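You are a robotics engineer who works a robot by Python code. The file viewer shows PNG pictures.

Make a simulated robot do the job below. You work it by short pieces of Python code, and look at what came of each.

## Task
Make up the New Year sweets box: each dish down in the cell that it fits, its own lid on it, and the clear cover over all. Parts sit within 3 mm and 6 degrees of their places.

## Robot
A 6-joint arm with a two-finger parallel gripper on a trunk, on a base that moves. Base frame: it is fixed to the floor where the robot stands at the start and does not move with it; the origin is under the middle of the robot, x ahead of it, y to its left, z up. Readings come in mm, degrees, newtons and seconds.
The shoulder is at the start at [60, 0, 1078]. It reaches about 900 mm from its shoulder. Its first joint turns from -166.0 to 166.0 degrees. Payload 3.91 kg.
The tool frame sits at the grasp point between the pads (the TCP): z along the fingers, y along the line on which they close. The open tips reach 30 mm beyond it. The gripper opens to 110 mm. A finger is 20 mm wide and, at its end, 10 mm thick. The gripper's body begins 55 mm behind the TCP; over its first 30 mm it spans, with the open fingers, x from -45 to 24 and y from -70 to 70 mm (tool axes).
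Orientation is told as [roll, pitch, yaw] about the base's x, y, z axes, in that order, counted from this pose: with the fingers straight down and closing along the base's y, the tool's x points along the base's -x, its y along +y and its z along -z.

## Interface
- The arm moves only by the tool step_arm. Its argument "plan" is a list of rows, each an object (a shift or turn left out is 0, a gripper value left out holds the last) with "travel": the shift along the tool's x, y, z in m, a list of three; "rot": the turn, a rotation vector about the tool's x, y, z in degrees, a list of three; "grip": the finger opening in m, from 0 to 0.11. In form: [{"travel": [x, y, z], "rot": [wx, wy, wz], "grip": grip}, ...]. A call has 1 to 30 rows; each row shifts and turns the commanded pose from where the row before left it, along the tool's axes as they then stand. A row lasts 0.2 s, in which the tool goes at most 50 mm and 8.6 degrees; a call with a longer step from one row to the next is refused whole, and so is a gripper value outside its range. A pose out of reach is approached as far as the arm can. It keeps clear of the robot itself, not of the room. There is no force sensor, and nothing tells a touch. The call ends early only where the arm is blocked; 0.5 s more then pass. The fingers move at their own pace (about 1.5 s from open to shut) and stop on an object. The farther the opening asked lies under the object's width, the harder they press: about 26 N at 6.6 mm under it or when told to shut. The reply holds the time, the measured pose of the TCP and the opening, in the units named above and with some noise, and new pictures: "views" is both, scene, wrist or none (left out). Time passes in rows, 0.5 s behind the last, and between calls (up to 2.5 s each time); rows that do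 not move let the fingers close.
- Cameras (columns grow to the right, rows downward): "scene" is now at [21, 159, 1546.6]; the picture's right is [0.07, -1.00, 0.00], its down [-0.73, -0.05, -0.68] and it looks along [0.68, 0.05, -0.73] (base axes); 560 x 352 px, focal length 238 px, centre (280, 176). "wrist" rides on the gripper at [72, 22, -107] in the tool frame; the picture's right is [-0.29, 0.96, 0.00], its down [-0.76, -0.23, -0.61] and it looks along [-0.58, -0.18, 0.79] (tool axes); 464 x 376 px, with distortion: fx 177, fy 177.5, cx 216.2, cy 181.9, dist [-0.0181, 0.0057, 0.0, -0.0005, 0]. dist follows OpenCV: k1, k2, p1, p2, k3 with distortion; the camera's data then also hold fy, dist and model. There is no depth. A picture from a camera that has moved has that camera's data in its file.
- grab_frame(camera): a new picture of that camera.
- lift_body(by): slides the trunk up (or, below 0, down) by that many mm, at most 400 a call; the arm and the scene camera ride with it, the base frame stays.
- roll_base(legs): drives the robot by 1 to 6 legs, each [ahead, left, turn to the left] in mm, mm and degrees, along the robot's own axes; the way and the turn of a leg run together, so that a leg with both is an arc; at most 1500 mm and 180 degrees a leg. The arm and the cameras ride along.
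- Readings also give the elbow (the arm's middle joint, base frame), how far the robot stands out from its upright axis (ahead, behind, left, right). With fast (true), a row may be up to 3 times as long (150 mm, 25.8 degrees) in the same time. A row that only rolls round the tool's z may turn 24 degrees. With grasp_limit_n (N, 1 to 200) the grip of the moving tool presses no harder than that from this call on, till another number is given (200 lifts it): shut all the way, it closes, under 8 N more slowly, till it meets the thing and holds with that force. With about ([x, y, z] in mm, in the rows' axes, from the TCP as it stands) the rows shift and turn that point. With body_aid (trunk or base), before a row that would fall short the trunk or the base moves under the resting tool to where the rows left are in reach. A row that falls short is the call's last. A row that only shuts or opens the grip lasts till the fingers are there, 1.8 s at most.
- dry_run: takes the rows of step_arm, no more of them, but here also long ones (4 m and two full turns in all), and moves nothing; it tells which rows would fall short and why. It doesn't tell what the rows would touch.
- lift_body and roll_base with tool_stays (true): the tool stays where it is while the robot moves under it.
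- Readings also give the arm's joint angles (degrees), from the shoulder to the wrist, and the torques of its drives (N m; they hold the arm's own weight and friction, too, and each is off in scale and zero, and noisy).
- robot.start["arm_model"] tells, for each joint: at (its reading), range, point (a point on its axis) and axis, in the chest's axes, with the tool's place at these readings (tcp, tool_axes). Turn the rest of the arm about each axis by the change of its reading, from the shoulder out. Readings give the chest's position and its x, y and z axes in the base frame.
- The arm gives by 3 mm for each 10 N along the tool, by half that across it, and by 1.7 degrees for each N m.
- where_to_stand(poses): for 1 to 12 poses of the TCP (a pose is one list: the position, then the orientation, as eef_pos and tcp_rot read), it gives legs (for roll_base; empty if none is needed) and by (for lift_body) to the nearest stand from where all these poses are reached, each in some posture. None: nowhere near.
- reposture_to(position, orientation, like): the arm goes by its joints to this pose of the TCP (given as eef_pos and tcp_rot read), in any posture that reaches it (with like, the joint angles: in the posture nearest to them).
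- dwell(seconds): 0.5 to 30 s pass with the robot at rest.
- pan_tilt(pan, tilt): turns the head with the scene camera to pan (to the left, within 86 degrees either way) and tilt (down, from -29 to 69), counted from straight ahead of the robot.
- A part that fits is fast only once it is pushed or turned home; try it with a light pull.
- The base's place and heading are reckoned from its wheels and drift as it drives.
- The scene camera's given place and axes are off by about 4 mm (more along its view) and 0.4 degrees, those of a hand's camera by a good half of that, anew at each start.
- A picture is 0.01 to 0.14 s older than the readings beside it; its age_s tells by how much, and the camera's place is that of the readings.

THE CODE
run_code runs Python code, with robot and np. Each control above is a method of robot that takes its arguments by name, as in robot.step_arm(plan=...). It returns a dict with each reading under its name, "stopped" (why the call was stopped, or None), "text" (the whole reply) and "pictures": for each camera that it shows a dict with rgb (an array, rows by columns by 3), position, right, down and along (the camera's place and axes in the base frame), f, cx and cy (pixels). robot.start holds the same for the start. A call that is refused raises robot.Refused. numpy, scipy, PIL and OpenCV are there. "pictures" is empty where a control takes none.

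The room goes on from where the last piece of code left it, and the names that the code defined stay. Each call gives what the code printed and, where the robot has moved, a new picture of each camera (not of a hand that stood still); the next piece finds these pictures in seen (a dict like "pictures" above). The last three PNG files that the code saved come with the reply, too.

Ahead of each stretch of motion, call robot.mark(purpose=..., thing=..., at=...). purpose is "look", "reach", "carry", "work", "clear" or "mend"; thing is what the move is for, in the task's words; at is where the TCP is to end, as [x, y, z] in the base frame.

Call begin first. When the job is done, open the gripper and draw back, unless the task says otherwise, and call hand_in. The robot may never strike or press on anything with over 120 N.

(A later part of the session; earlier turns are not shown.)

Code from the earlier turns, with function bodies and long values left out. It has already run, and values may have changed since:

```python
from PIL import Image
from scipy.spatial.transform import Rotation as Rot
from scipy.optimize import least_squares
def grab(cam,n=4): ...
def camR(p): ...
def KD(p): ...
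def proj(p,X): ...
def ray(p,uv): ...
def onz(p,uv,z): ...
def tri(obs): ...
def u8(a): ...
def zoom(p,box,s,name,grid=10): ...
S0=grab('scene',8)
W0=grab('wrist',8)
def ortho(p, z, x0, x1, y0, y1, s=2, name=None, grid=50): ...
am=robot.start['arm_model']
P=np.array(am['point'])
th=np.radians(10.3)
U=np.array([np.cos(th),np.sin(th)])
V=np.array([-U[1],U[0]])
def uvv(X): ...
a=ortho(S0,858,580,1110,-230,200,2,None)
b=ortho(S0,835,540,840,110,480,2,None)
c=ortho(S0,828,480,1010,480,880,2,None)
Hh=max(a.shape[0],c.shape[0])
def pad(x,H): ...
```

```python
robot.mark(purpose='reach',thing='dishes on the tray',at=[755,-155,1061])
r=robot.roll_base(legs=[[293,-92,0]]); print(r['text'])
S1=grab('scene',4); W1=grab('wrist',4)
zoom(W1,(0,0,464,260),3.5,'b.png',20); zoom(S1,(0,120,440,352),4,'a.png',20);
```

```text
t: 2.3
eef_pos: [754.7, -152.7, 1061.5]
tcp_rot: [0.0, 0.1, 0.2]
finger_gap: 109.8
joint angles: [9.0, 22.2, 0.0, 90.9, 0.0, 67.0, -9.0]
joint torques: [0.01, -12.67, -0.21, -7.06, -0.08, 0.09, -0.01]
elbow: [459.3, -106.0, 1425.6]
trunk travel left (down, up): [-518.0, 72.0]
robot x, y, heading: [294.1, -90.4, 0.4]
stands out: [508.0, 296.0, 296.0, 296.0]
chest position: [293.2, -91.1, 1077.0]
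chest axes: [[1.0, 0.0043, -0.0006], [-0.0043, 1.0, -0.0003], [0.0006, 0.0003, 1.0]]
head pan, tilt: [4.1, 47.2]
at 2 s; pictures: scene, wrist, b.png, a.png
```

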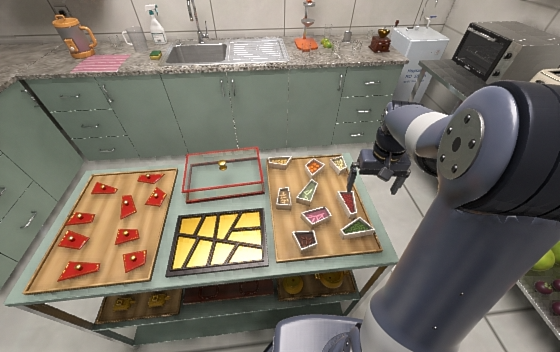

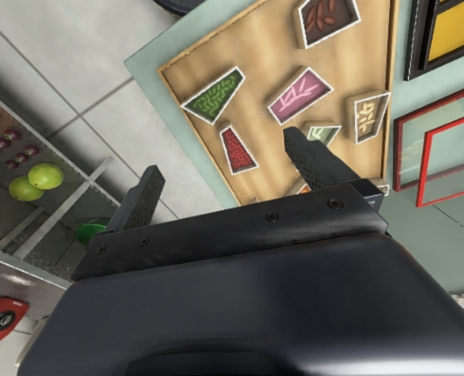

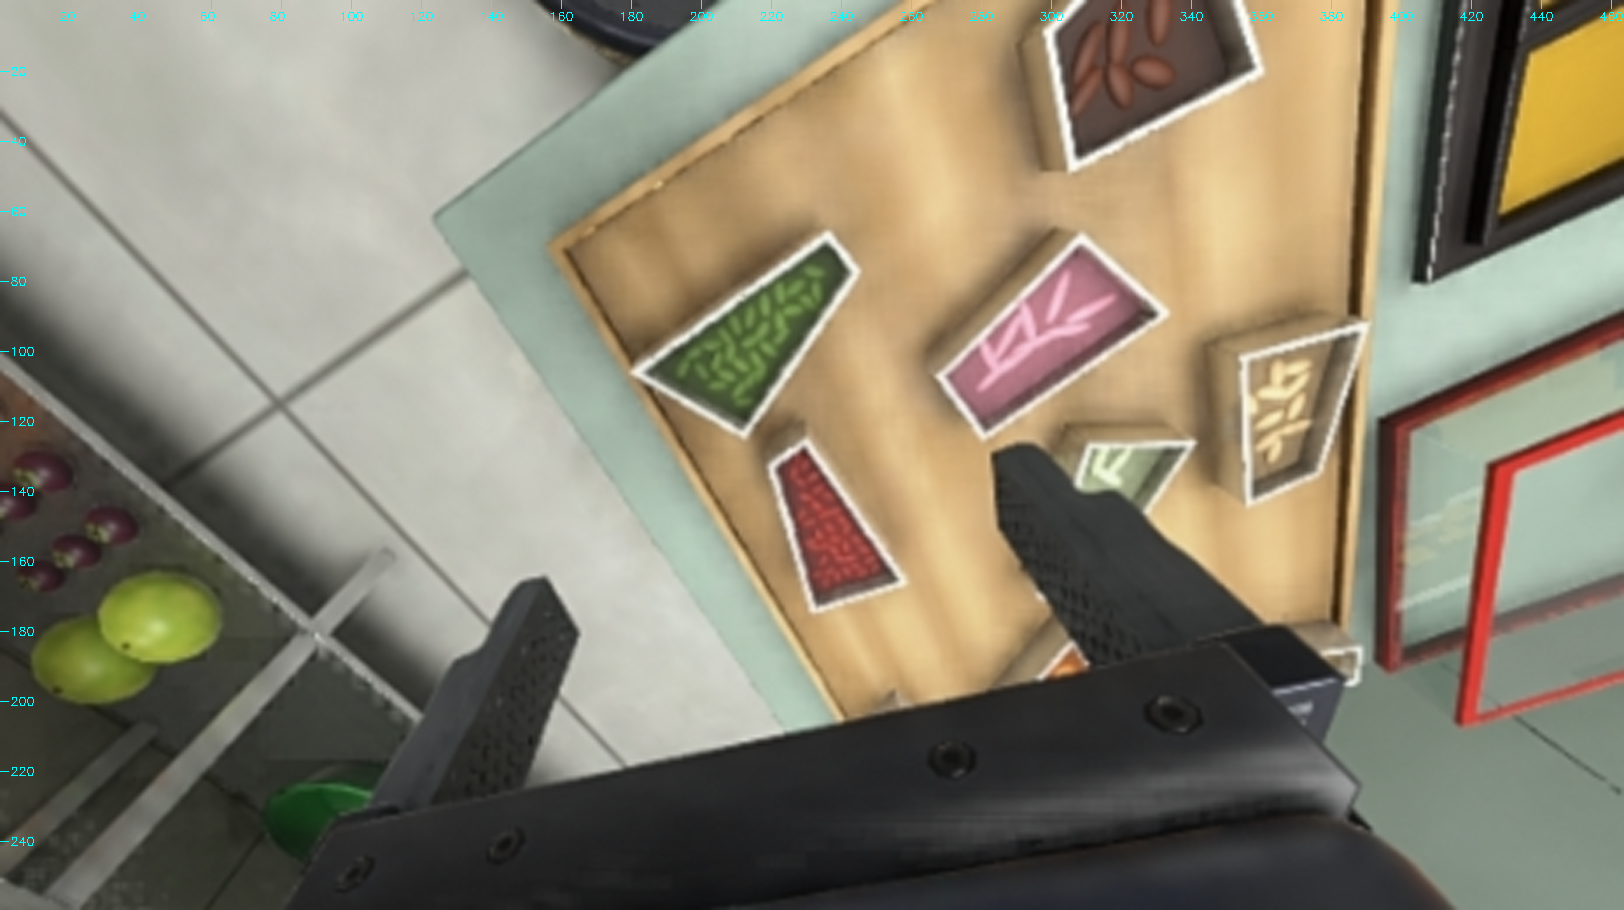

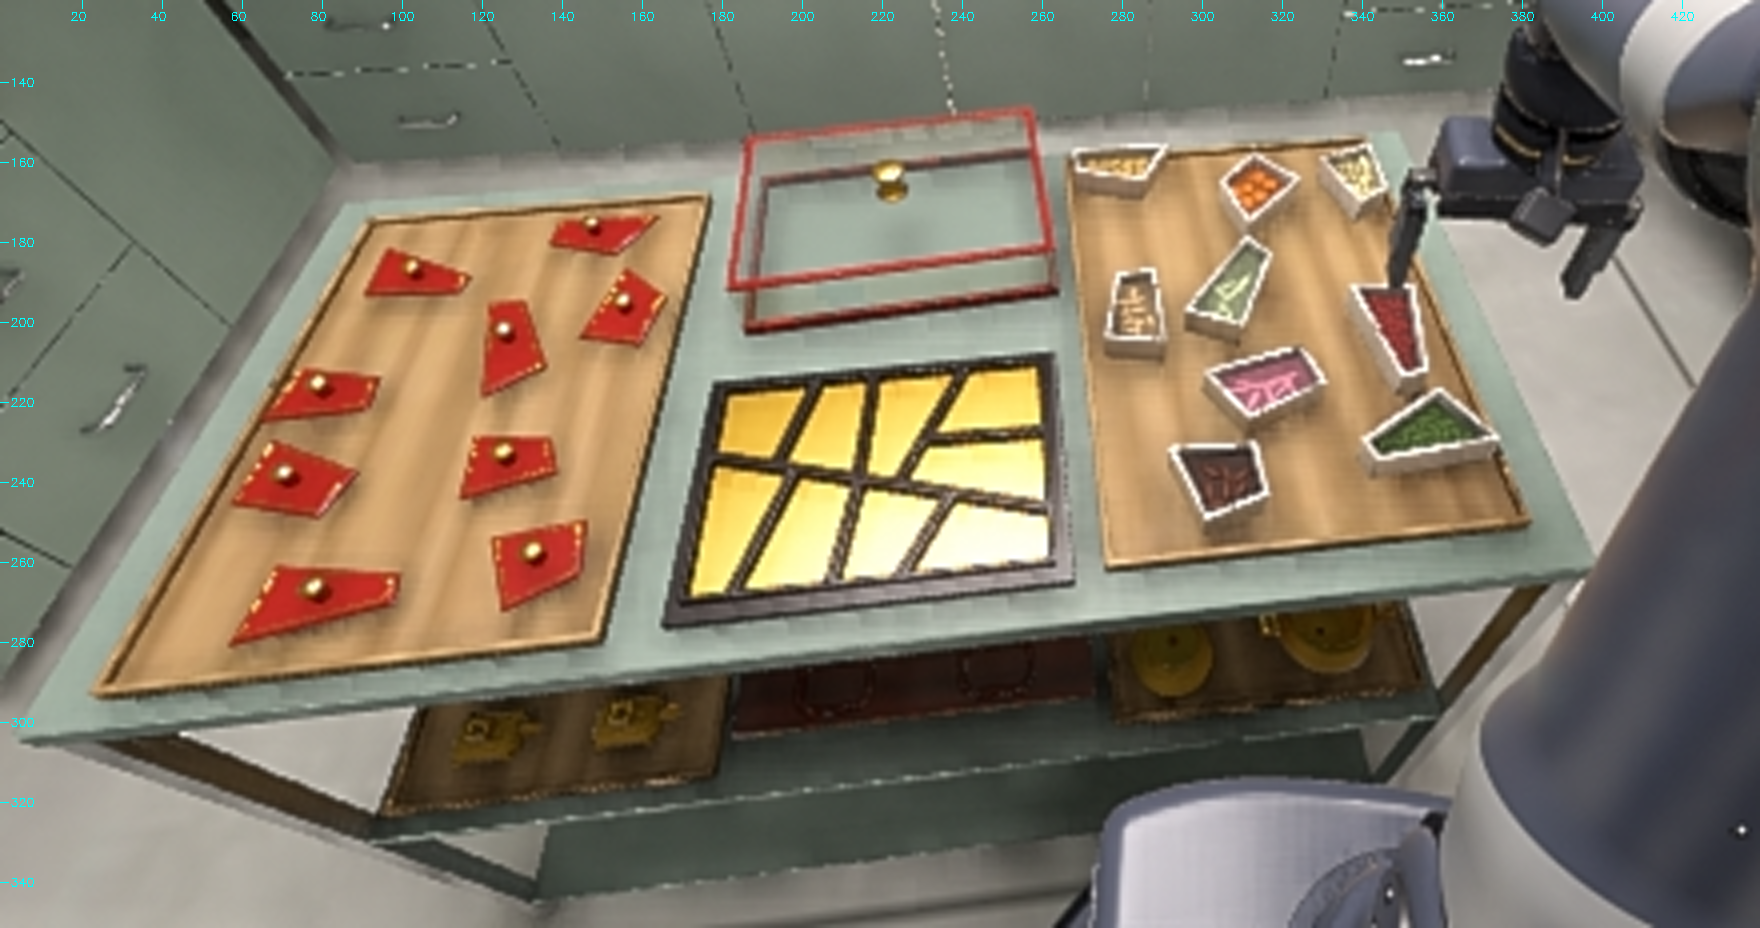

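```python
rs=[robot.grab_frame(camera='wrist') for i in range(6)]
print(rs[0]['text']); print(rs[0].keys())
for q in rs: print(q.get('eef_pos'),q.get('tcp_rot'),q['pictures']['wrist']['position'],q['pictures']['wrist']['along'])
for n,a,b in [('gr1',(374,229),(180,105.7)),('gr2',(359,217),(212,124)),('gr3',(340.3,229.5),(244.5,76.7)),('gr4',(342,235),(236,66)),('pk',(311.5,223.7),(308,66.5)),('pk',(300.3,213),(332.5,88.7)),('pk',(331,214),(267,106.5)),('pk',(325,206),(281,124.3)),('nut',(276,205),(390,91.5)),('nut',(290.5,204.5),(353.7,101.5)),('trayc',(381.5,249.5),(156.5,69)),('tabc',(398,261),(123.3,61)),('boxc',(262.7,207.3),(423,69.5)),('cov',(262.5,180.5),(425,132.3))]:
    X,r=tri([(S1,a),(W1,b)]); print(n,X.round(1),r)
```

```text
taken
dict_keys(['stopped', 'text', 'taken', 'pictures'])
None None [ 686.3 -129.9 1167.5] [ 0.5816 -0.1749 -0.7945]
None None [ 686.3 -129.9 1167.5] [ 0.5816 -0.1749 -0.7945]
None None [ 686.3 -129.9 1167.5] [ 0.5816 -0.1749 -0.7945]
None None [ 686.3 -129.9 1167.5] [ 0.5816 -0.1749 -0.7945]
None None [ 686.3 -129.9 1167.5] [ 0.5816 -0.1749 -0.7945]
None None [ 686.3 -129.9 1167.5] [ 0.5816 -0.1749 -0.7945]
gr1 [ 746.6 -214.7  840.4] [array([-0., -0.]), array([-0.,  0.])]
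gr2 [ 794.5 -172.2  835.8] [array([-0.3, -0.2]), array([-0.7, -0.2])]
gr3 [733.5 -99.4 846.8] [array([-0.4, -0.3]), array([-1. , -0.4])]
gr4 [ 717.8 -106.8  836.9] [array([0.1, 0. ]), array([0.1, 0.1])]
pk [746.6  -4.5 850.3] [array([-0.3, -0.4]), array([-0.9, -0.7])]
pk [788.6  34.  849.3] [array([-0.3, -0.7]), array([-1.1, -1.3])]
pk [786.  -71.8 855.7] [array([-0.2, -0.2]), array([-0.4, -0.3])]
pk [821.9 -52.4 854.2] [array([-0.4, -0.8]), array([-1.2, -1.3])]
nut [816.3 121.5 852.6] [array([-0.3, -1.3]), array([-1.6, -2.4])]
nut [819.   69.1 852.6] [array([-0.1, -0.5]), array([-0.6, -0.8])]
trayc [ 685.3 -233.8  819.1] [array([0.2, 0. ]), array([ 0.3, -0. ])]
tabc [ 658.2 -286.2  802.9] [array([ 0.6, -0. ]), array([ 1.1, -0.3])]
boxc [801.4 166.9 848.8] [array([-0.1, -0.3]), array([-0.5, -0.6])]
cov [896.9 177.6 881.4] [array([0. , 0.2]), array([0.2, 0.4])]
at 2 s; pictures: none, as the robot has not moved
```

```python
src=r'''
import numpy as np, cv2
from scipy.ndimage import map_coordinates
CAL={'wrist':np.zeros(6),'scene':np.zeros(6)}
def camname(p): return 'wrist' if 'dist' in p else 'scene'
def corr(p,d=None,e=None):
    if d is None: d=CAL[camname(p)]
    if e is None: e=p.get('e',np.zeros(6))
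    d=d+e
    R=camR(p); q={k:v for k,v in p.items() if k not in('all','e')}
    R2=R@Rot.from_rotvec(np.radians(d[3:])).as_matrix()
    q['position']=p['position']+R@d[:3]; q['right'],q['down'],q['along']=R2.T
    return q
def area(Q): return .5*np.sum(Q[:,0]*np.roll(Q[:,1],-1)-Q[:,1]*np.roll(Q[:,0],-1))
def ccw(Q): Q=np.array(Q,float); return Q if area(Q)>0 else Q[::-1].copy()
def cen(Q):
    c=Q[:,0]*np.roll(Q[:,1],-1)-Q[:,1]*np.roll(Q[:,0],-1)
    return ((Q+np.roll(Q,-1,0))*c[:,None]).sum(0)/(3*c.sum())
def sides(Q): return np.linalg.norm(np.roll(Q,-1,0)-Q,axis=1)
def normals(Q):
    d=np.roll(Q,-1,0)-Q; d/=np.linalg.norm(d,axis=1)[:,None]; return np.c_[d[:,1],-d[:,0]]
def angles(Q):
    n=normals(Q); m=np.roll(n,1,0); return 180-np.degrees(np.arccos((n*m).sum(1)))
def offs(Q,o):
    n=normals(Q); c=(n*Q).sum(1)+o
    return np.array([np.linalg.solve(np.array([n[i-1],n[i]]),[c[i-1],c[i]]) for i in range(len(Q))])
def R2(a): a=np.radians(a); return np.array([[np.cos(a),-np.sin(a)],[np.sin(a),np.cos(a)]])
def Z(Q,z): Q=np.atleast_2d(Q); return np.c_[Q,np.full(len(Q),z)]
def fitlines(Q,C,k):
    # rigid fit of quad Q (rolled by k) to quad C, free uniform offset; returns angle,t,offset,rms,gaps
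    Qk=np.roll(Q,-k,0); a=Qk-Qk.mean(0); b=C-C.mean(0)
    th=np.degrees(np.arctan2((a[:,0]*b[:,1]-a[:,1]*b[:,0]).sum(),(a*b).sum()))
    n=normals(C); c=(n*C).sum(1)
    def f(x):
        P=Qk@R2(x[0]).T+x[1:3]
        return np.r_[c-(n*P).sum(1),c-(n*np.roll(P,-1,0)).sum(1)]-x[3]
    s=least_squares(f,np.r_[th,C.mean(0)-R2(th)@Qk.mean(0),0])
    return s.x[0],s.x[1:3],s.x[3],np.sqrt(np.mean(s.fun**2)),s.fun+s.x[3]
def prof(img,pt,nrm,w,st=.25):
    t=np.arange(-w,w+1e-6,st); P=pt[None]+t[:,None]*nrm[None]
    return t,map_coordinates(img,[P[:,1],P[:,0]],order=1,mode='nearest')
def cross(t,v,i,lev,dirn):
    j=i
    while 0<=j+dirn<len(v) and v[j+dirn]>lev: j+=dirn
    if not 0<=j+dirn<len(v): return None
    return t[j]+(t[j+dirn]-t[j])*(v[j]-lev)/(v[j]-v[j+dirn]+1e-9)
def edgepts(q,A,B,lo=.12,hi=.88,sp=2.0):
    L=np.linalg.norm(np.diff(proj(q,[A,B]),axis=0)); n=int(np.clip(L*(hi-lo)/sp,3,30))
    s=np.linspace(lo,hi,n)[:,None]; X=A+(B-A)*s
    if (((X-q['position'])@q['along'])<20).any(): return []
    uv=proj(q,X); d=proj(q,X+(B-A)*.01)-uv; d/=np.linalg.norm(d,axis=1)[:,None]
    H,W=q['rgb'].shape[:2]
    out=[]
    for i in range(n):
        if 4<uv[i,0]<W-5 and 4<uv[i,1]<H-5 and not ('mask' in q and q['mask'][int(uv[i,1]+.5),int(uv[i,0]+.5)]):
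            out.append((X[i],uv[i],np.array([d[i,1],-d[i,0]])))
    return out
def ridge_obs(q,Q,z,w=3.5,thr=165):
    img=q['rgb'].min(2); obs=[]
    P=Z(Q,z) if Q.shape[1]==2 else Q
    for e in range(4):
        for X,uv,n in edgepts(q,P[e],P[(e+1)%4]):
            t,v=prof(img,uv,n,w+4)
            sc=np.where(abs(t)<=w,v-2*abs(t),-1); i=int(sc.argmax())
            if v[i]<thr: continue
            wpx=np.linalg.norm(X-q['position']); wpx=max(1.0,1.25*q['f']/wpx)
            k=int((wpx+2.2)/.25)
            bl=v[max(0,i-k):i+1].min(); br=v[i:i+k+1].min()
            if v[i]-max(bl,br)<22: continue
            a=cross(t,v,i,(v[i]+bl)/2,-1); b=cross(t,v,i,(v[i]+br)/2,1)
            if a is None or b is None: continue
            obs.append((e,*(uv+n*(a+b)/2),b-a))
    return np.array(obs).reshape(-1,4)
def step_obs(q,img,A,B,inside,w=3.,con=40,lo=.12,hi=.88):
    # img is high on the side of the 3D point 'inside'
    out=[]
    for X,uv,n in edgepts(q,A,B,lo,hi):
        if (proj(q,X+(inside-X)*.05)[0]-uv)@n<0: n=-n
        t,v=prof(img,uv,n,w+2.5)
        g=np.gradient(v); g=np.convolve(g,np.ones(5)/5,'same'); i=int(np.where(abs(t)<=w,g,-1e9).argmax())
        lo_=v[max(0,i-8)]; hi_=v[min(len(v)-1,i+8)]
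        if hi_-lo_<con: continue
        c=cross(t,v,min(len(v)-1,i+8),(lo_+hi_)/2,-1)
        if c is None: continue
        out.append(uv+n*c)
    return np.array(out).reshape(-1,2)
def normpts(p,uv):
    K,D=KD(p); n=cv2.undistortPointsIter(np.array(uv,float).reshape(-1,1,2),K,D,None,None,(3,50,1e-9)).reshape(-1,2); return np.c_[n,np.ones(len(n))]
def lineres(R,c,f,A,B,npts):
    l=np.cross((A-c)@R,(B-c)@R); l=l/np.linalg.norm(l[...,:2],axis=-1,keepdims=True)
    return (npts*l).sum(-1)*f
def overlay(q,polys,box,s,name=None,pts=None):
    x0,y0,x1,y1=box
    a=cv2.resize(u8(q['rgb'])[y0:y1,x0:x1],None,fx=s,fy=s,interpolation=cv2.INTER_CUBIC).copy()
    for P,col in polys:
        P=np.array(P,float); X=np.vstack([P[i]+(P[(i+1)%len(P)]-P[i])*np.linspace(0,1,8)[:,None] for i in range(len(P))])
        if (((X-q['position'])@q['along'])<10).any(): continue
        uv=(proj(q,X)-[x0,y0]+.5)*s-.5
        if abs(uv).max()>2e4: continue
        cv2.polylines(a,[np.round(uv*16).astype(np.int32)],True,col,1,cv2.LINE_AA,4)
    if pts is not None:
        for u in pts: cv2.circle(a,tuple(np.round((u-[x0,y0]+.5)*s-.5).astype(int)),1,(0,0,255),-1)
    if name: Image.fromarray(a).save(name)
    return a
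'''
exec(src)
clk={'fl':[(1073,150),(1167,147),(1142,177),(1075,174)],'orange':[(1253,156),(1297,180),(1248,214),(1222,184)],'fr':[(1320,151),(1372,146),(1386,183),(1359,201)],
'nut':[(1118,273),(1155,271),(1163,338),(1106,341)],'lgreen':[(1250,238),(1271,254),(1238,324),(1188,313)],'red':[(1352,286),(1413,285),(1424,367),(1399,378)],
'pink':[(1205,373),(1302,348),(1325,378),(1248,417)],'date':[(1171,446),(1254,443),(1268,492),(1207,518)],'green':[(1362,440),(1439,391),(1498,438),(1370,461)]}
DISH={k:ccw(onz(S1,np.array(v)/4-.5+[0,120],850)[:,:2]) for k,v in clk.items()}
def refit_single(q,Q,z,it=3,w=2.5,thr=150):
    for _ in range(it):
        o=ridge_obs(q,Q,z,w,thr); N=normpts(q,o[:,1:3]); e=o[:,0].astype(int); R=camR(q); Q0=Q.copy()
        def f(x):
            P=Z(x.reshape(4,2),z); return np.r_[lineres(R,q['position'],q['f'],P[e],P[(e+1)%4],N),(x-Q0.ravel())*.02]
        Q=least_squares(f,Q.ravel(),loss='soft_l1',f_scale=.3).x.reshape(4,2)
    return Q
for k in DISH: DISH[k]=refit_single(S1,DISH[k],850,w=1.5)
rgb=S1['rgb']; yel=(rgb[...,0]+rgb[...,1])/2
m=np.zeros(yel.shape,np.uint8); cv2.fillPoly(m,[np.array([(179,215),(262,209),(264,262),(170,271)])],1)
big=cv2.resize(yel,None,fx=4,fy=4,interpolation=cv2.INTER_CUBIC); mb=cv2.resize(m,None,fx=4,fy=4,interpolation=cv2.INTER_NEAREST)
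cs,_=cv2.findContours(((big>140)&(mb>0)).astype(np.uint8),cv2.RETR_EXTERNAL,cv2.CHAIN_APPROX_NONE)
def quadfit(c):
    h=cv2.convexHull(c)
    for eps in np.arange(1,30,.5):
        a=cv2.approxPolyDP(h,eps,True)
        if len(a)<=4: break
    a=a.reshape(-1,2).astype(float); c=c.reshape(-1,2).astype(float); L=[]
    for i in range(4):
        d=a[(i+1)%4]-a[i]; l=np.linalg.norm(d); d/=l; s=(c-a[i])@d/l; t=(c-a[i])@[d[1],-d[0]]
        P=c[(s>.15)&(s<.85)&(abs(t)<7)]; vx,vy,x,y=cv2.fitLine(P.astype(np.float32),cv2.DIST_L2,0,.01,.01).ravel(); L.append(np.cross([x,y,1],[x+vx,y+vy,1]))
    X=np.array([np.cross(L[i-1],L[i]) for i in range(4)]); return X[:,:2]/X[:,2:]
cells=[ccw(onz(S1,(quadfit(c)+.5)/4-.5,828)[:,:2]) for c in cs if cv2.contourArea(c)>500]
cells.sort(key=lambda Q:(-(cen(Q)@U>720),-cen(Q)@V) if 0 else (not(cen(Q)@U>725),-round(cen(Q)@V/30),-cen(Q)@U))
CELL=dict(zip('ABCDEFGHI',cells))
for k,Q in CELL.items(): print(k,cen(Q).round(),sides(Q).round(),angles(Q).round())
for k,Q in DISH.items():
    res=sorted([(round(fitlines(Q,C,j)[3],1),c,j,round(fitlines(Q,C,j)[2],1),round(fitlines(Q,C,j)[0])) for c,C in CELL.items() for j in range(4)])
    print(k,cen(Q).round(),sides(Q).round(),angles(Q).round(),res[:3])
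overlay(S1,[(Z(Q,850),(0,255,255)) for Q in DISH.values()]+[(Z(Q,828),(0,0,255)) for Q in CELL.values()],(160,140,390,280),7,'a.png');
```

```text
A [722. 413.] [52. 46. 69. 65.] [ 91. 106.  91.  72.]
B [721. 347.] [74. 56. 86. 36.] [111.  86.  79.  85.]
C [734. 290.] [ 90.  23. 105.  63.] [ 94.  97. 105.  64.]
D [758. 212.] [63. 89. 59. 58.] [117.  65.  86.  92.]
E [631. 404.] [107.  26.  97.  59.] [ 76.  88. 111.  85.]
F [628. 314.] [ 66. 119.  94. 115.] [121.  74.  96.  69.]
G [694. 209.] [ 31. 114.  57.  98.] [115.  80.  76.  89.]
H [633. 199.] [ 64. 104.  36.  77.] [106.  60.  93. 101.]
fl [1049.  131.] [70. 53. 82. 30.] [110.  88.  74.  88.] [(np.float64(1.0), 'B', 0, np.float64(2.0), -90), (np.float64(3.8), 'H', 1, np.float64(4.6), 179), (np.float64(4.3), 'F', 3, np.float64(18.1), 180)]
orange [1024.  -19.] [60. 84. 59. 56.] [118.  66.  86.  89.] [(np.float64(0.9), 'D', 0, np.float64(1.4), -43), (np.float64(5.8), 'A', 3, np.float64(-2.9), 43), (np.float64(6.5), 'A', 2, np.float64(-2.6), 138)]
fr [1054. -124.] [33. 64. 57. 71.] [ 83. 119.  75.  82.] [(np.float64(3.6), 'B', 1, np.float64(3.5), 157), (np.float64(5.7), 'A', 3, np.float64(1.2), -20), (np.float64(7.1), 'A', 0, np.float64(1.1), -114)]
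nut [855.  96.] [52. 82. 34. 74.] [ 85.  82.  85. 109.] [(np.float64(0.7), 'B', 3, np.float64(1.2), -4), (np.float64(4.7), 'H', 0, np.float64(3.7), -94), (np.float64(5.2), 'F', 2, np.float64(17.0), -94)]
lgreen [890.   5.] [ 53.  92.  29. 108.] [ 73.  93. 112.  82.] [(np.float64(1.0), 'G', 2, np.float64(2.3), 115), (np.float64(3.9), 'C', 1, np.float64(-0.4), -160), (np.float64(4.8), 'E', 1, np.float64(0.9), -156)]
red [ 856. -140.] [ 22.  94.  56. 103.] [ 94. 106.  87.  73.] [(np.float64(0.6), 'E', 3, np.float64(1.8), -9), (np.float64(4.2), 'G', 0, np.float64(3.2), -97), (np.float64(5.0), 'C', 3, np.float64(0.2), -12)]
pink [785. -23.] [76. 41. 90. 55.] [101.  93.  96.  70.] [(np.float64(5.1), 'B', 2, np.float64(-1.3), 61), (np.float64(5.6), 'C', 0, np.float64(2.0), -121), (np.float64(6.2), 'B', 0, np.float64(-1.3), -116)]
date [691.  16.] [53. 42. 69. 66.] [ 90. 105.  97.  68.] [(np.float64(1.2), 'A', 0, np.float64(0.5), -105), (np.float64(5.6), 'D', 2, np.float64(4.3), 72), (np.float64(6.0), 'D', 1, np.float64(4.1), 169)]
green [ 746. -156.] [105.  61.  87.  18.] [105.  60.  96.  99.] [(np.float64(0.9), 'C', 2, np.float64(1.5), 58), (np.float64(4.6), 'G', 3, np.float64(4.0), -26), (np.float64(5.9), 'E', 2, np.float64(2.6), 61)]
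at 2 s; pictures: a.png
```

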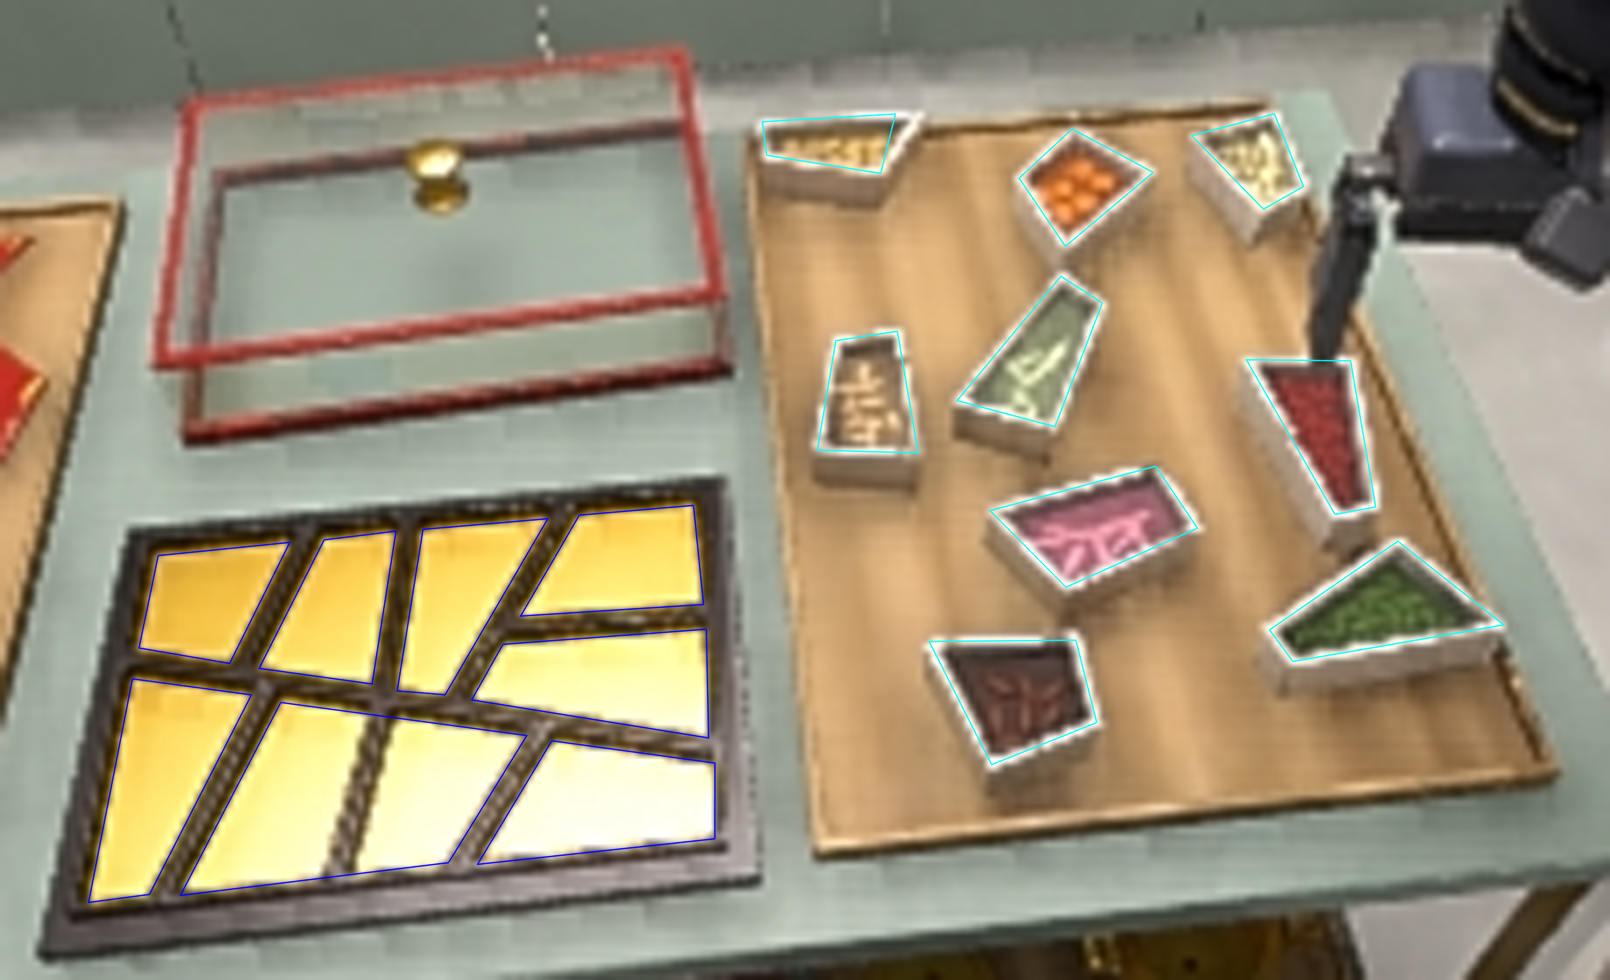

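```python
yel2=(rgb[...,0]+rgb[...,1])/2-0.6*np.clip(rgb[...,2],0,110)
big=cv2.resize(yel2,None,fx=4,fy=4,interpolation=cv2.INTER_CUBIC)
cs,_=cv2.findContours(((big>115)&(mb>0)).astype(np.uint8),cv2.RETR_EXTERNAL,cv2.CHAIN_APPROX_NONE)
cells=[ccw(onz(S1,(quadfit(c)+.5)/4-.5,828)[:,:2]) for c in cs if cv2.contourArea(c)>500]
ref={'A':(722,413),'B':(721,347),'C':(734,290),'D':(758,212),'M':(694,209),'E':(631,404),'F':(622,340),'G':(632,278),'H':(633,199)}
CELL={k:min(cells,key=lambda Q:np.linalg.norm(cen(Q)-v)) for k,v in ref.items()}
DISH['fl']=ccw(onz(S1,(np.array([(762,122),(918,115),(882,172),(767,155)])+.5)/7-.5+[160,140],850)[:,:2])
print(len(cells))
for k,Q in CELL.items(): print(k,cen(Q).round(),sides(Q).round(),angles(Q).round())
for k,Q in DISH.items():
    res=sorted([(float(round(fitlines(Q,C,j)[3],1)),c,j,float(round(fitlines(Q,C,j)[2],1)),round(fitlines(Q,C,j)[0])) for c,C in CELL.items() for j in range(4)])
    print(k,cen(Q).round(),sides(Q).round(),angles(Q).round(),res[:3])
zoom(W1,(120,0,400,230),6,'a.png',20);
```

```text
9
A [722. 413.] [51. 46. 69. 64.] [ 91. 106.  90.  72.]
B [721. 347.] [73. 56. 85. 35.] [110.  87.  78.  86.]
C [735. 290.] [ 88.  22. 105.  62.] [ 94. 103. 100.  64.]
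D [758. 212.] [62. 88. 58. 57.] [116.  65.  85.  93.]
M [694. 209.] [ 30. 112.  55.  97.] [114.  80.  76.  90.]
E [631. 404.] [106.  25.  98.  58.] [ 76.  93. 106.  85.]
F [624. 343.] [93. 59. 78. 42.] [ 95.  70. 100.  95.]
G [633. 279.] [72. 36. 68. 61.] [ 83.  89. 112.  76.]
H [633. 199.] [ 33.  76.  61. 102.] [ 93. 102. 105.  60.]
fl [1049.  126.] [70. 55. 96. 29.] [110. 103.  62.  86.] [(1.0, 'H', 3, 2.4, -178), (4.1, 'B', 0, 0.0, -88), (5.5, 'E', 2, 4.6, 93)]
orange [1024.  -19.] [60. 84. 59. 56.] [118.  66.  86.  89.] [(1.0, 'D', 0, 1.0, -43), (5.7, 'A', 3, -3.2, 43), (6.5, 'A', 2, -3.0, 138)]
fr [1054. -124.] [33. 64. 57. 71.] [ 83. 119.  75.  82.] [(1.0, 'G', 3, 1.8, -31), (3.7, 'B', 1, 3.2, 157), (5.7, 'F', 1, 6.0, 156)]
nut [855.  96.] [52. 82. 34. 74.] [ 85.  82.  85. 109.] [(0.9, 'B', 3, 0.8, -5), (4.0, 'F', 3, 3.6, -7), (4.0, 'G', 1, -0.7, 167)]
lgreen [890.   5.] [ 53.  92.  29. 108.] [ 73.  93. 112.  82.] [(1.0, 'M', 2, 1.5, 116), (3.6, 'C', 1, -0.9, -161), (4.5, 'E', 1, 0.6, -156)]
red [ 856. -140.] [ 22.  94.  56. 103.] [ 94. 106.  87.  73.] [(0.5, 'E', 3, 1.4, -9), (4.3, 'M', 0, 2.5, -97), (5.1, 'C', 3, -0.2, -12)]
pink [785. -23.] [76. 41. 90. 55.] [101.  93.  96.  70.] [(0.4, 'F', 2, 1.3, 59), (5.2, 'B', 2, -1.6, 61), (5.6, 'C', 0, 1.6, -122)]
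date [691.  16.] [53. 42. 69. 66.] [ 90. 105.  97.  68.] [(1.3, 'A', 0, 0.2, -105), (5.0, 'G', 0, 1.1, -115), (5.6, 'D', 2, 3.8, 72)]
green [ 746. -156.] [105.  61.  87.  18.] [105.  60.  96.  99.] [(1.0, 'C', 2, 1.0, 58), (4.6, 'M', 3, 3.3, -26), (5.8, 'E', 2, 2.2, 61)]
at 2 s; pictures: a.png
```

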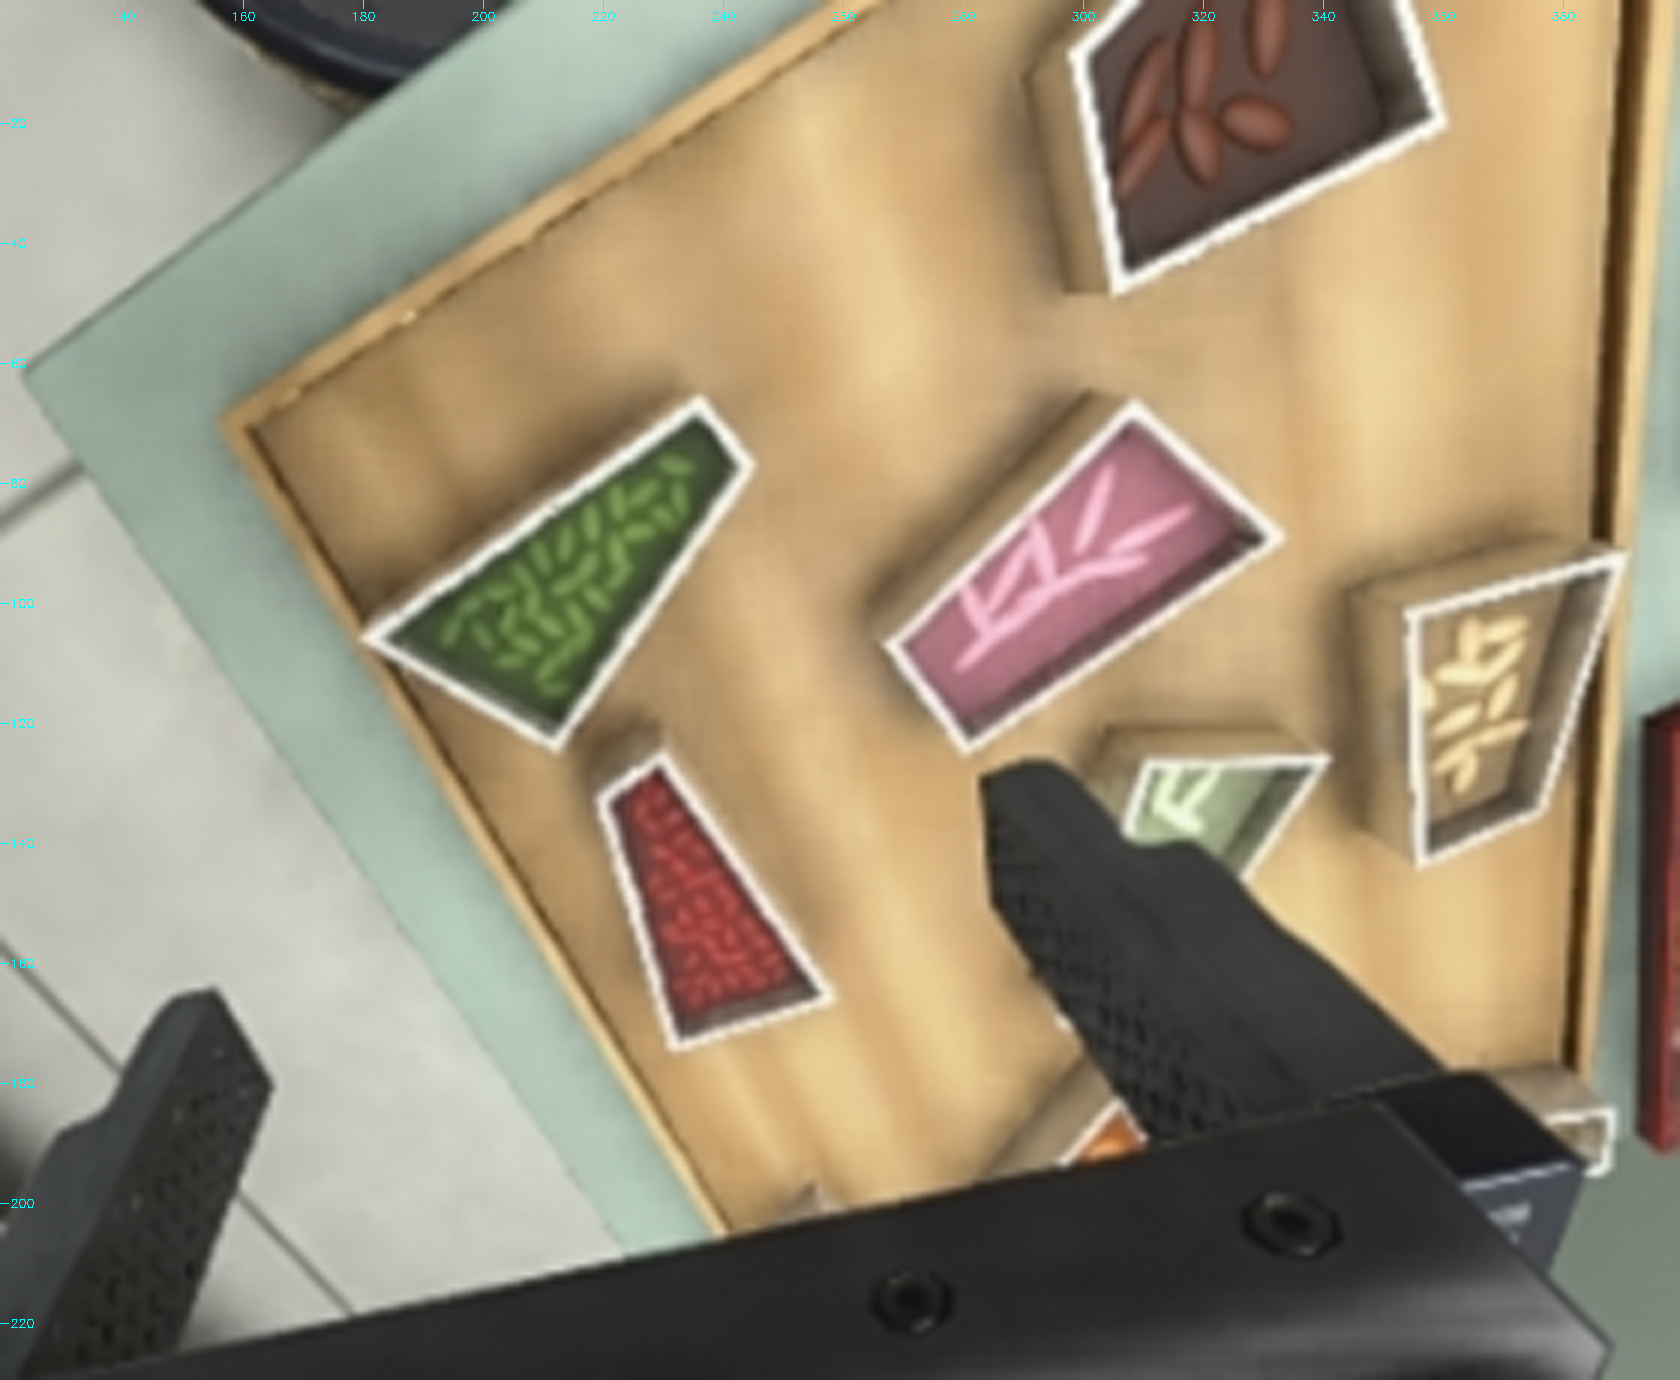

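```python
def below(p,uv_top,uv_bot,z):
    X=onz(p,uv_top,z)[0]
    s=least_squares(lambda h:proj(p,X-[0,0,h[0]])[0]-uv_bot,[10.]); return s.x.round(1),s.fun.round(1)
print('date outer',below(W1,(304.6,48.3),(296.8,48),850),below(W1,(297.5,8),(290,11.5),850),'fill',below(W1,(357.5,19),(349.3,20.3),850))
print('pink outer',below(W1,(308,65.8),(300.5,64.6),850),'fill',below(W1,(330,88.7),(324.5,87),850))
print('nut outer',below(W1,(353,100.5),(343.5,97),850),'fill',below(W1,(387.5,93),(380,91.5),850))
# tool frame
def toolR(rpy): return Rot.from_euler('xyz',rpy,degrees=True).as_matrix()@np.diag([-1.,1,-1])
for rr,p in [(robot.start,W0),(r,W1)]:
    Rt=toolR(rr['tcp_rot']); print(Rt.T@(p['position']-rr['eef_pos']), (Rt.T@camR(p)).T.round(4))
pc=dict(W1); Rt=toolR(r['tcp_rot']); pc['position']=np.array([72,22,-107.]); pc['right'],pc['down'],pc['along']=(Rt.T@camR(W1)).T
polys=[]
for s in(1,-1):
    polys.append(([[10,55*s,30],[-10,55*s,30],[-10,55*s,-15],[10,55*s,-15]],(0,255,0)))
    polys.append(([[10,55*s,30],[10,65*s,30],[10,65*s,15],[10,55*s,15]],(255,255,0)))
overlay(pc,polys,(90,110,370,250),6,'a.png');
```

```text
date outer (array([31.]), array([-0. ,  0.2])) (array([29.]), array([0.1, 0.1])) fill (array([18.]), array([0.1, 0.4]))
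pink outer (array([29.6]), array([ 0.1, -0.3])) fill (array([17.9]), array([ 0.1, -0.3]))
nut outer (array([27.7]), array([ 0.1, -0.2])) fill (array([16.4]), array([ 0.1, -0.5]))
[  69.73933826   22.29380075 -105.73907105] [[-0.2873  0.9578 -0.0014]
 [-0.7604 -0.229  -0.6078]
 [-0.5825 -0.1735  0.7941]]
Traceback (most recent call last):
  File "code11", line 11, in <module>
    Rt=toolR(rr['tcp_rot']); print(Rt.T@(p['position']-rr['eef_pos']), (Rt.T@camR(p)).T.round(4))
             ~~^^^^^^^^^^^
TypeError: list indices must be integers or slices, not str
at 2 s; pictures: none, as the robot has not moved
```

```python
r1={'eef_pos':[754.7,-152.7,1061.5],'tcp_rot':[0,0.1,0.2]}
Rt=toolR(r1['tcp_rot']); print(Rt.T@(W1['position']-r1['eef_pos']), (Rt.T@camR(W1)).T.round(4))
pc=dict(W1); pc['position']=np.array([72,22,-107.]); pc['right'],pc['down'],pc['along']=(Rt.T@camR(W1)).T
polys=[]
for s in(1,-1):
    polys.append(([[10,55*s,30],[-10,55*s,30],[-10,55*s,-15],[10,55*s,-15]],(0,255,0)))
    polys.append(([[10,55*s,30],[10,65*s,30],[10,65*s,15],[10,55*s,15]],(255,255,0)))
pc['rgb']=255*(W1['rgb']/255)**.6
overlay(pc,polys,(90,110,370,250),6,'a.png');
print(robot.start['text'])
```

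```text
[  68.50489718   23.03862165 -105.88059773] [[-2.902e-01  9.570e-01  5.000e-04]
 [-7.594e-01 -2.300e-01 -6.086e-01]
 [-5.823e-01 -1.770e-01  7.934e-01]]
t: 0.0
eef_pos: [461.5, -63.3, 1061.1]
tcp_rot: [-0.1, 0.0, -0.1]
finger_gap: 109.8
joint angles: [9.0, 22.1, 0.0, 91.0, 0.0, 66.9, -9.0]
joint torques: [0.11, -12.87, -0.14, -7.07, -0.05, 0.17, -0.07]
elbow: [169.4, -20.6, 1427.5]
trunk travel left (down, up): [-518.0, 72.0]
robot x, y, heading: [-3.7, 3.9, 0.2]
stands out: [508.0, 296.0, 296.0, 296.0]
chest position: [0.0, 0.6, 1077.5]
chest axes: [[1.0, 0.0, -0.0006], [0.0, 1.0, -0.0003], [0.0006, 0.0003, 1.0]]
head pan, tilt: [4.1, 47.2]
at 2 s; pictures: a.png
```

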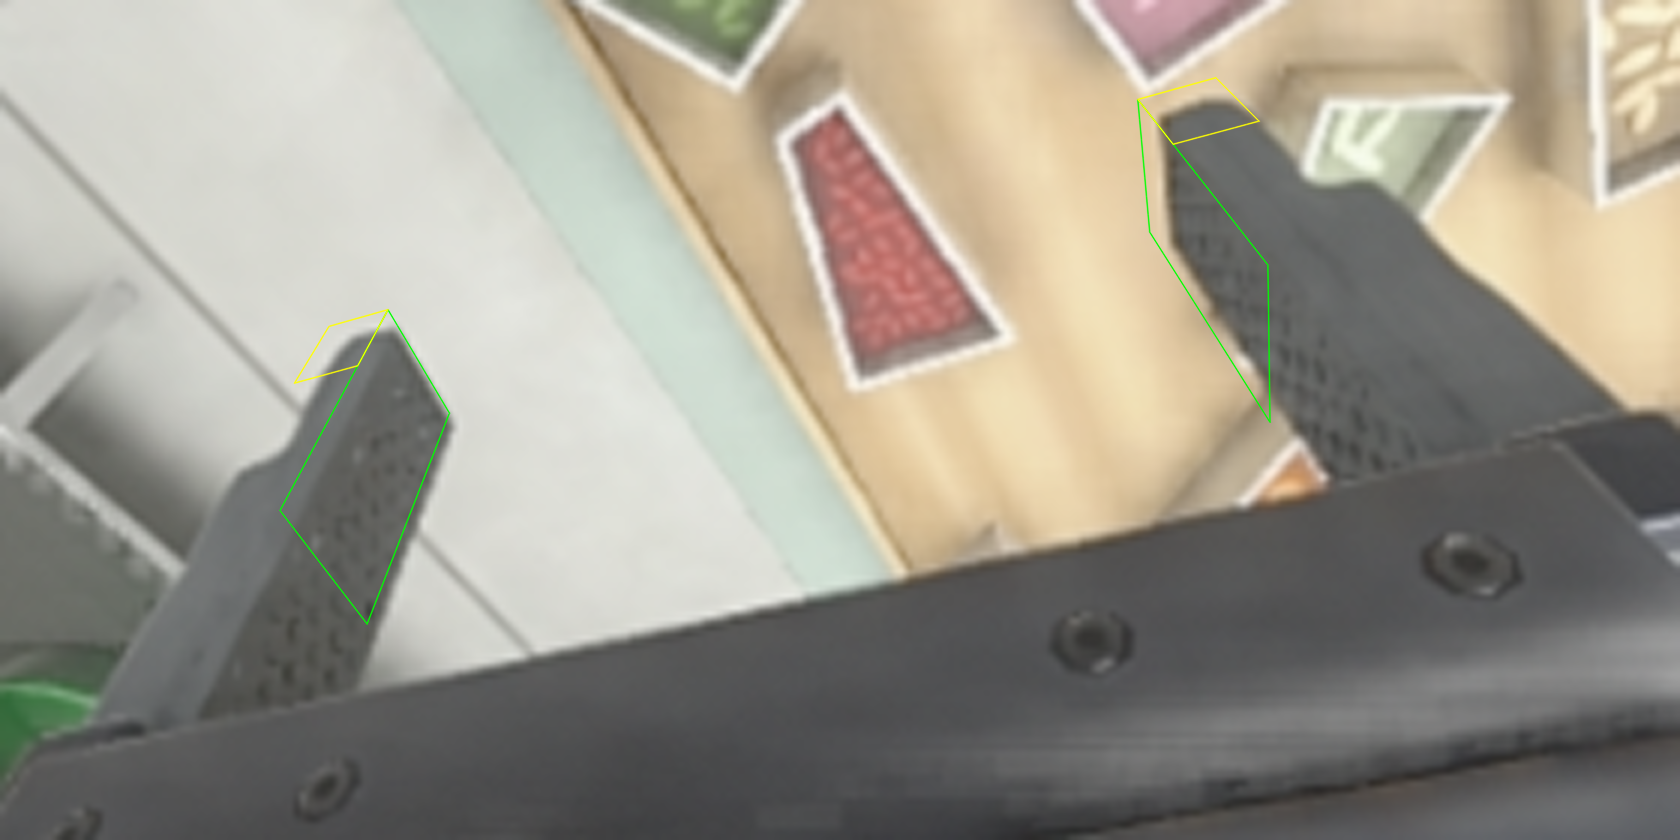

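```python
Xf=np.array([[10,-55,30],[-10,-55,30],[10,55,30],[-10,55,30.]]); uf=(np.array([(390,328),(452,426),(1162,119),(1171,241)])+.5)/6-.5+[90,110]
def f(x):
    q=dict(pc); q['position']=x[:3]; X=Xf.copy(); X[:,0]*=x[3]/10
    return (proj(q,X)-uf).ravel()
s=least_squares(f,[72,22,-107,10]); print(s.x.round(2),s.fun.round(2))
zoom(pc,(135,150,185,200),16,'a.png',5); zoom(pc,(270,115,330,170),16,'b.png',5);
```

```text
[  72.36   20.36 -102.25    9.24] [ 0.37  0.25 -0.31  0.03 -0.08 -0.35  0.01  0.12]
at 2 s; pictures: a.png, b.png
```

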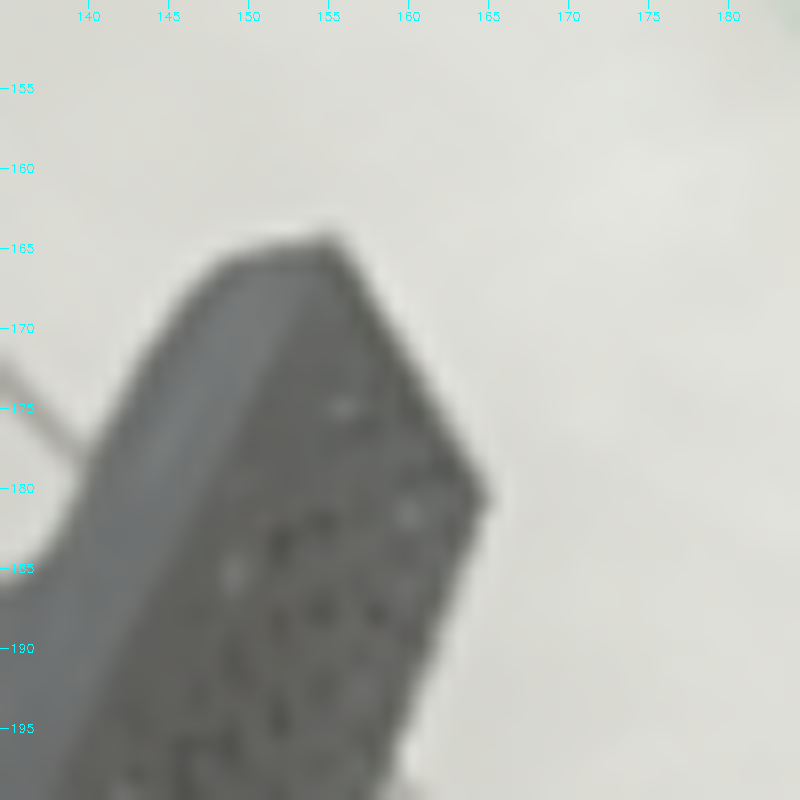

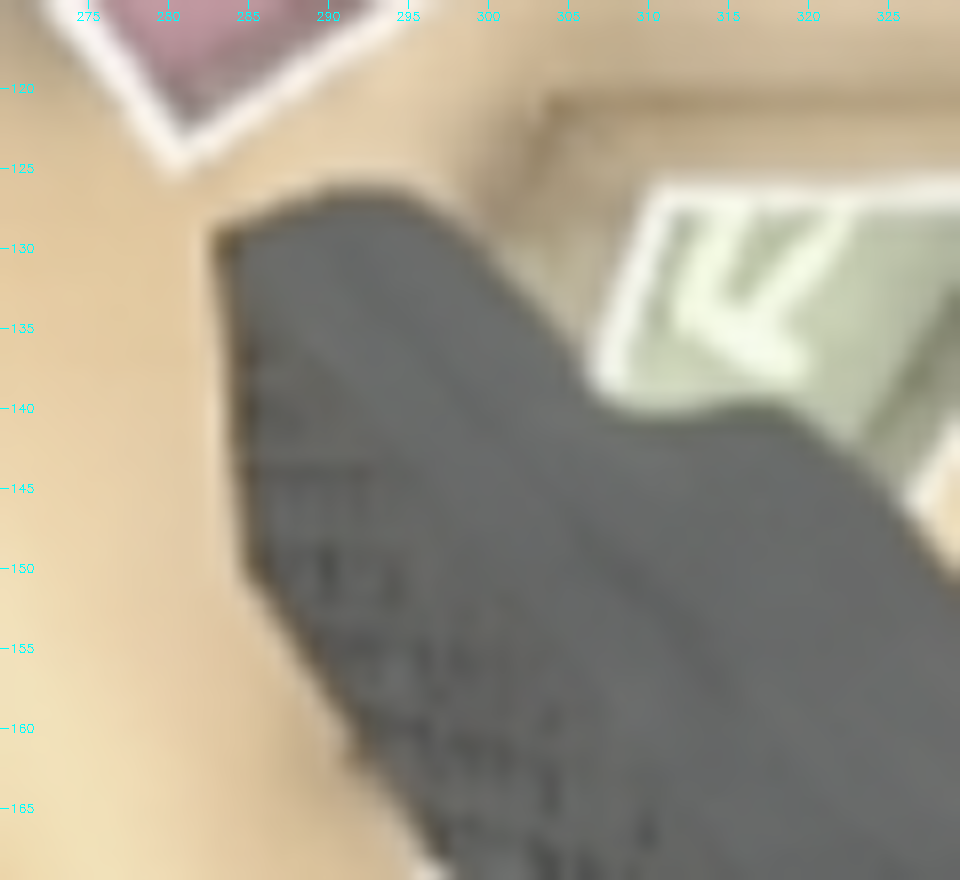

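```python
MATCH={'date':('A',0),'nut':('B',3),'green':('C',2),'orange':('D',0),'lgreen':('M',2),'red':('E',3),'pink':('F',2),'fr':('G',3),'fl':('H',3)}
for k,(c,j) in MATCH.items(): DISH[k]=np.roll(DISH[k],-j,0)   # corner i of the dish goes to corner i of its cell
SH=np.array([353.,-91])
def wrap(a): return (a+180)%360-180
def az(P): return np.degrees(np.arctan2(P[1]-SH[1],P[0]-SH[0]))
def inpoly(Q,P): return (((P-Q)*normals(Q)).sum(1)<0).all()
def wallgrasp(Q,e,s=None):
    d=Q[(e+1)%4]-Q[e]; L=np.linalg.norm(d); d=d/L; n=normals(Q)[e]
    if s is None: s=(cen(Q)-Q[e])@d
    return Q[e]+d*s,np.degrees(np.arctan2(d[1],d[0])),s,L,-(cen(Q)-Q[e])@n
for k,(c,j) in MATCH.items():
    Q=DISH[k]; C=CELL[c]; rot=fitlines(Q,C,0)[0]; print(k,c,'turn',round(rot))
    for e in range(4):
        P,yaw,s,L,lev=wallgrasp(Q,e); Pc=wallgrasp(C,e)[0]
        if L<45: continue
        nb=[n for n,D in CELL.items() if any(inpoly(D,Pc+normals(C)[e]*18+t*np.array([-normals(C)[e][1],normals(C)[e][0]])) for t in(-12,0,12))]
        print('   wall',e,'L %.0f s %.0f lever %.0f'%(L,s,lev),'nb',nb,'reach %.0f'%np.linalg.norm(P-SH),'yaw(+y inside) %.0f -> %.0f'%(yaw,wrap(yaw+rot)),' rel az %.0f -> %.0f'%(wrap(yaw-az(P)),wrap(yaw+rot-az(Pc))))
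```

```text
date A turn -105
   wall 0 L 53 s 27 lever 28 nb [] reach 326 yaw(+y inside) -63 -> -168  rel az -80 -> 136
   wall 2 L 69 s 29 lever 25 nb ['B'] reach 379 yaw(+y inside) 95 -> -10  rel az 78 -> -62
   wall 3 L 66 s 38 lever 27 nb [] reach 351 yaw(+y inside) -153 -> 102  rel az -175 -> 50
nut B turn -5
   wall 0 L 74 s 36 lever 22 nb ['A'] reach 545 yaw(+y inside) 177 -> 172  rel az 155 -> 121
   wall 1 L 52 s 25 lever 36 nb ['F'] reach 502 yaw(+y inside) -88 -> -92  rel az -109 -> -145
   wall 2 L 82 s 39 lever 21 nb ['C'] reach 532 yaw(+y inside) 11 -> 6  rel az -8 -> -42
green C turn 58
   wall 0 L 87 s 35 lever 22 nb ['B'] reach 413 yaw(+y inside) 129 -> -174  rel az 136 -> 140
   wall 2 L 105 s 52 lever 19 nb ['D'] reach 381 yaw(+y inside) -75 -> -17  rel az -65 -> -61
   wall 3 L 61 s 43 lever 37 nb [] reach 429 yaw(+y inside) 45 -> 102  rel az 57 -> 60
orange D turn -43
   wall 0 L 60 s 17 lever 32 nb ['C'] reach 665 yaw(+y inside) -154 -> 164  rel az -162 -> 125
   wall 1 L 84 s 47 lever 26 nb ['M'] reach 657 yaw(+y inside) -39 -> -82  rel az -44 -> -120
   wall 2 L 59 s 29 lever 35 nb [] reach 701 yaw(+y inside) 54 -> 11  rel az 50 -> -21
   wall 3 L 56 s 35 lever 30 nb [] reach 695 yaw(+y inside) 145 -> 102  rel az 137 -> 67
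lgreen M turn 116
   wall 1 L 108 s 56 lever 20 nb ['H'] reach 559 yaw(+y inside) 149 -> -95  rel az 137 -> -139
   wall 2 L 53 s 34 lever 44 nb [] reach 506 yaw(+y inside) -104 -> 11  rel az -117 -> -25
   wall 3 L 92 s 43 lever 21 nb ['D'] reach 536 yaw(+y inside) -17 -> 98  rel az -25 -> 58
red E turn -9
   wall 0 L 103 s 49 lever 20 nb [] reach 497 yaw(+y inside) -160 -> -169  rel az -156 -> 129
   wall 2 L 94 s 52 lever 21 nb ['F'] reach 508 yaw(+y inside) 0 -> -9  rel az 8 -> -68
   wall 3 L 56 s 23 lever 41 nb ['A'] reach 546 yaw(+y inside) 94 -> 85  rel az 98 -> 28
pink F turn 59
   wall 0 L 90 s 41 lever 23 nb ['E'] reach 459 yaw(+y inside) 112 -> 171  rel az 102 -> 112
   wall 1 L 55 s 38 lever 38 nb [] reach 418 yaw(+y inside) -138 -> -79  rel az -151 -> -141
   wall 2 L 76 s 34 lever 24 nb ['G'] reach 414 yaw(+y inside) -59 -> -1  rel az -67 -> -57
fr G turn -31
   wall 0 L 71 s 33 lever 22 nb ['F'] reach 689 yaw(+y inside) -148 -> -179  rel az -147 -> 126
   wall 2 L 64 s 27 lever 22 nb ['H'] reach 706 yaw(+y inside) 10 -> -21  rel az 14 -> -73
   wall 3 L 57 s 31 lever 30 nb ['C', 'M'] reach 728 yaw(+y inside) 114 -> 83  rel az 116 -> 34
fl H turn -178
   wall 1 L 70 s 40 lever 22 nb ['M'] reach 710 yaw(+y inside) -98 -> 84  rel az -116 -> 41
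   wall 2 L 55 s 15 lever 35 nb ['G'] reach 709 yaw(+y inside) -20 -> 162  rel az -35 -> 114
   wall 3 L 96 s 50 lever 19 nb [] reach 748 yaw(+y inside) 98 -> -80  rel az 81 -> -128
at 2 s; pictures: none, as the robot has not moved
```

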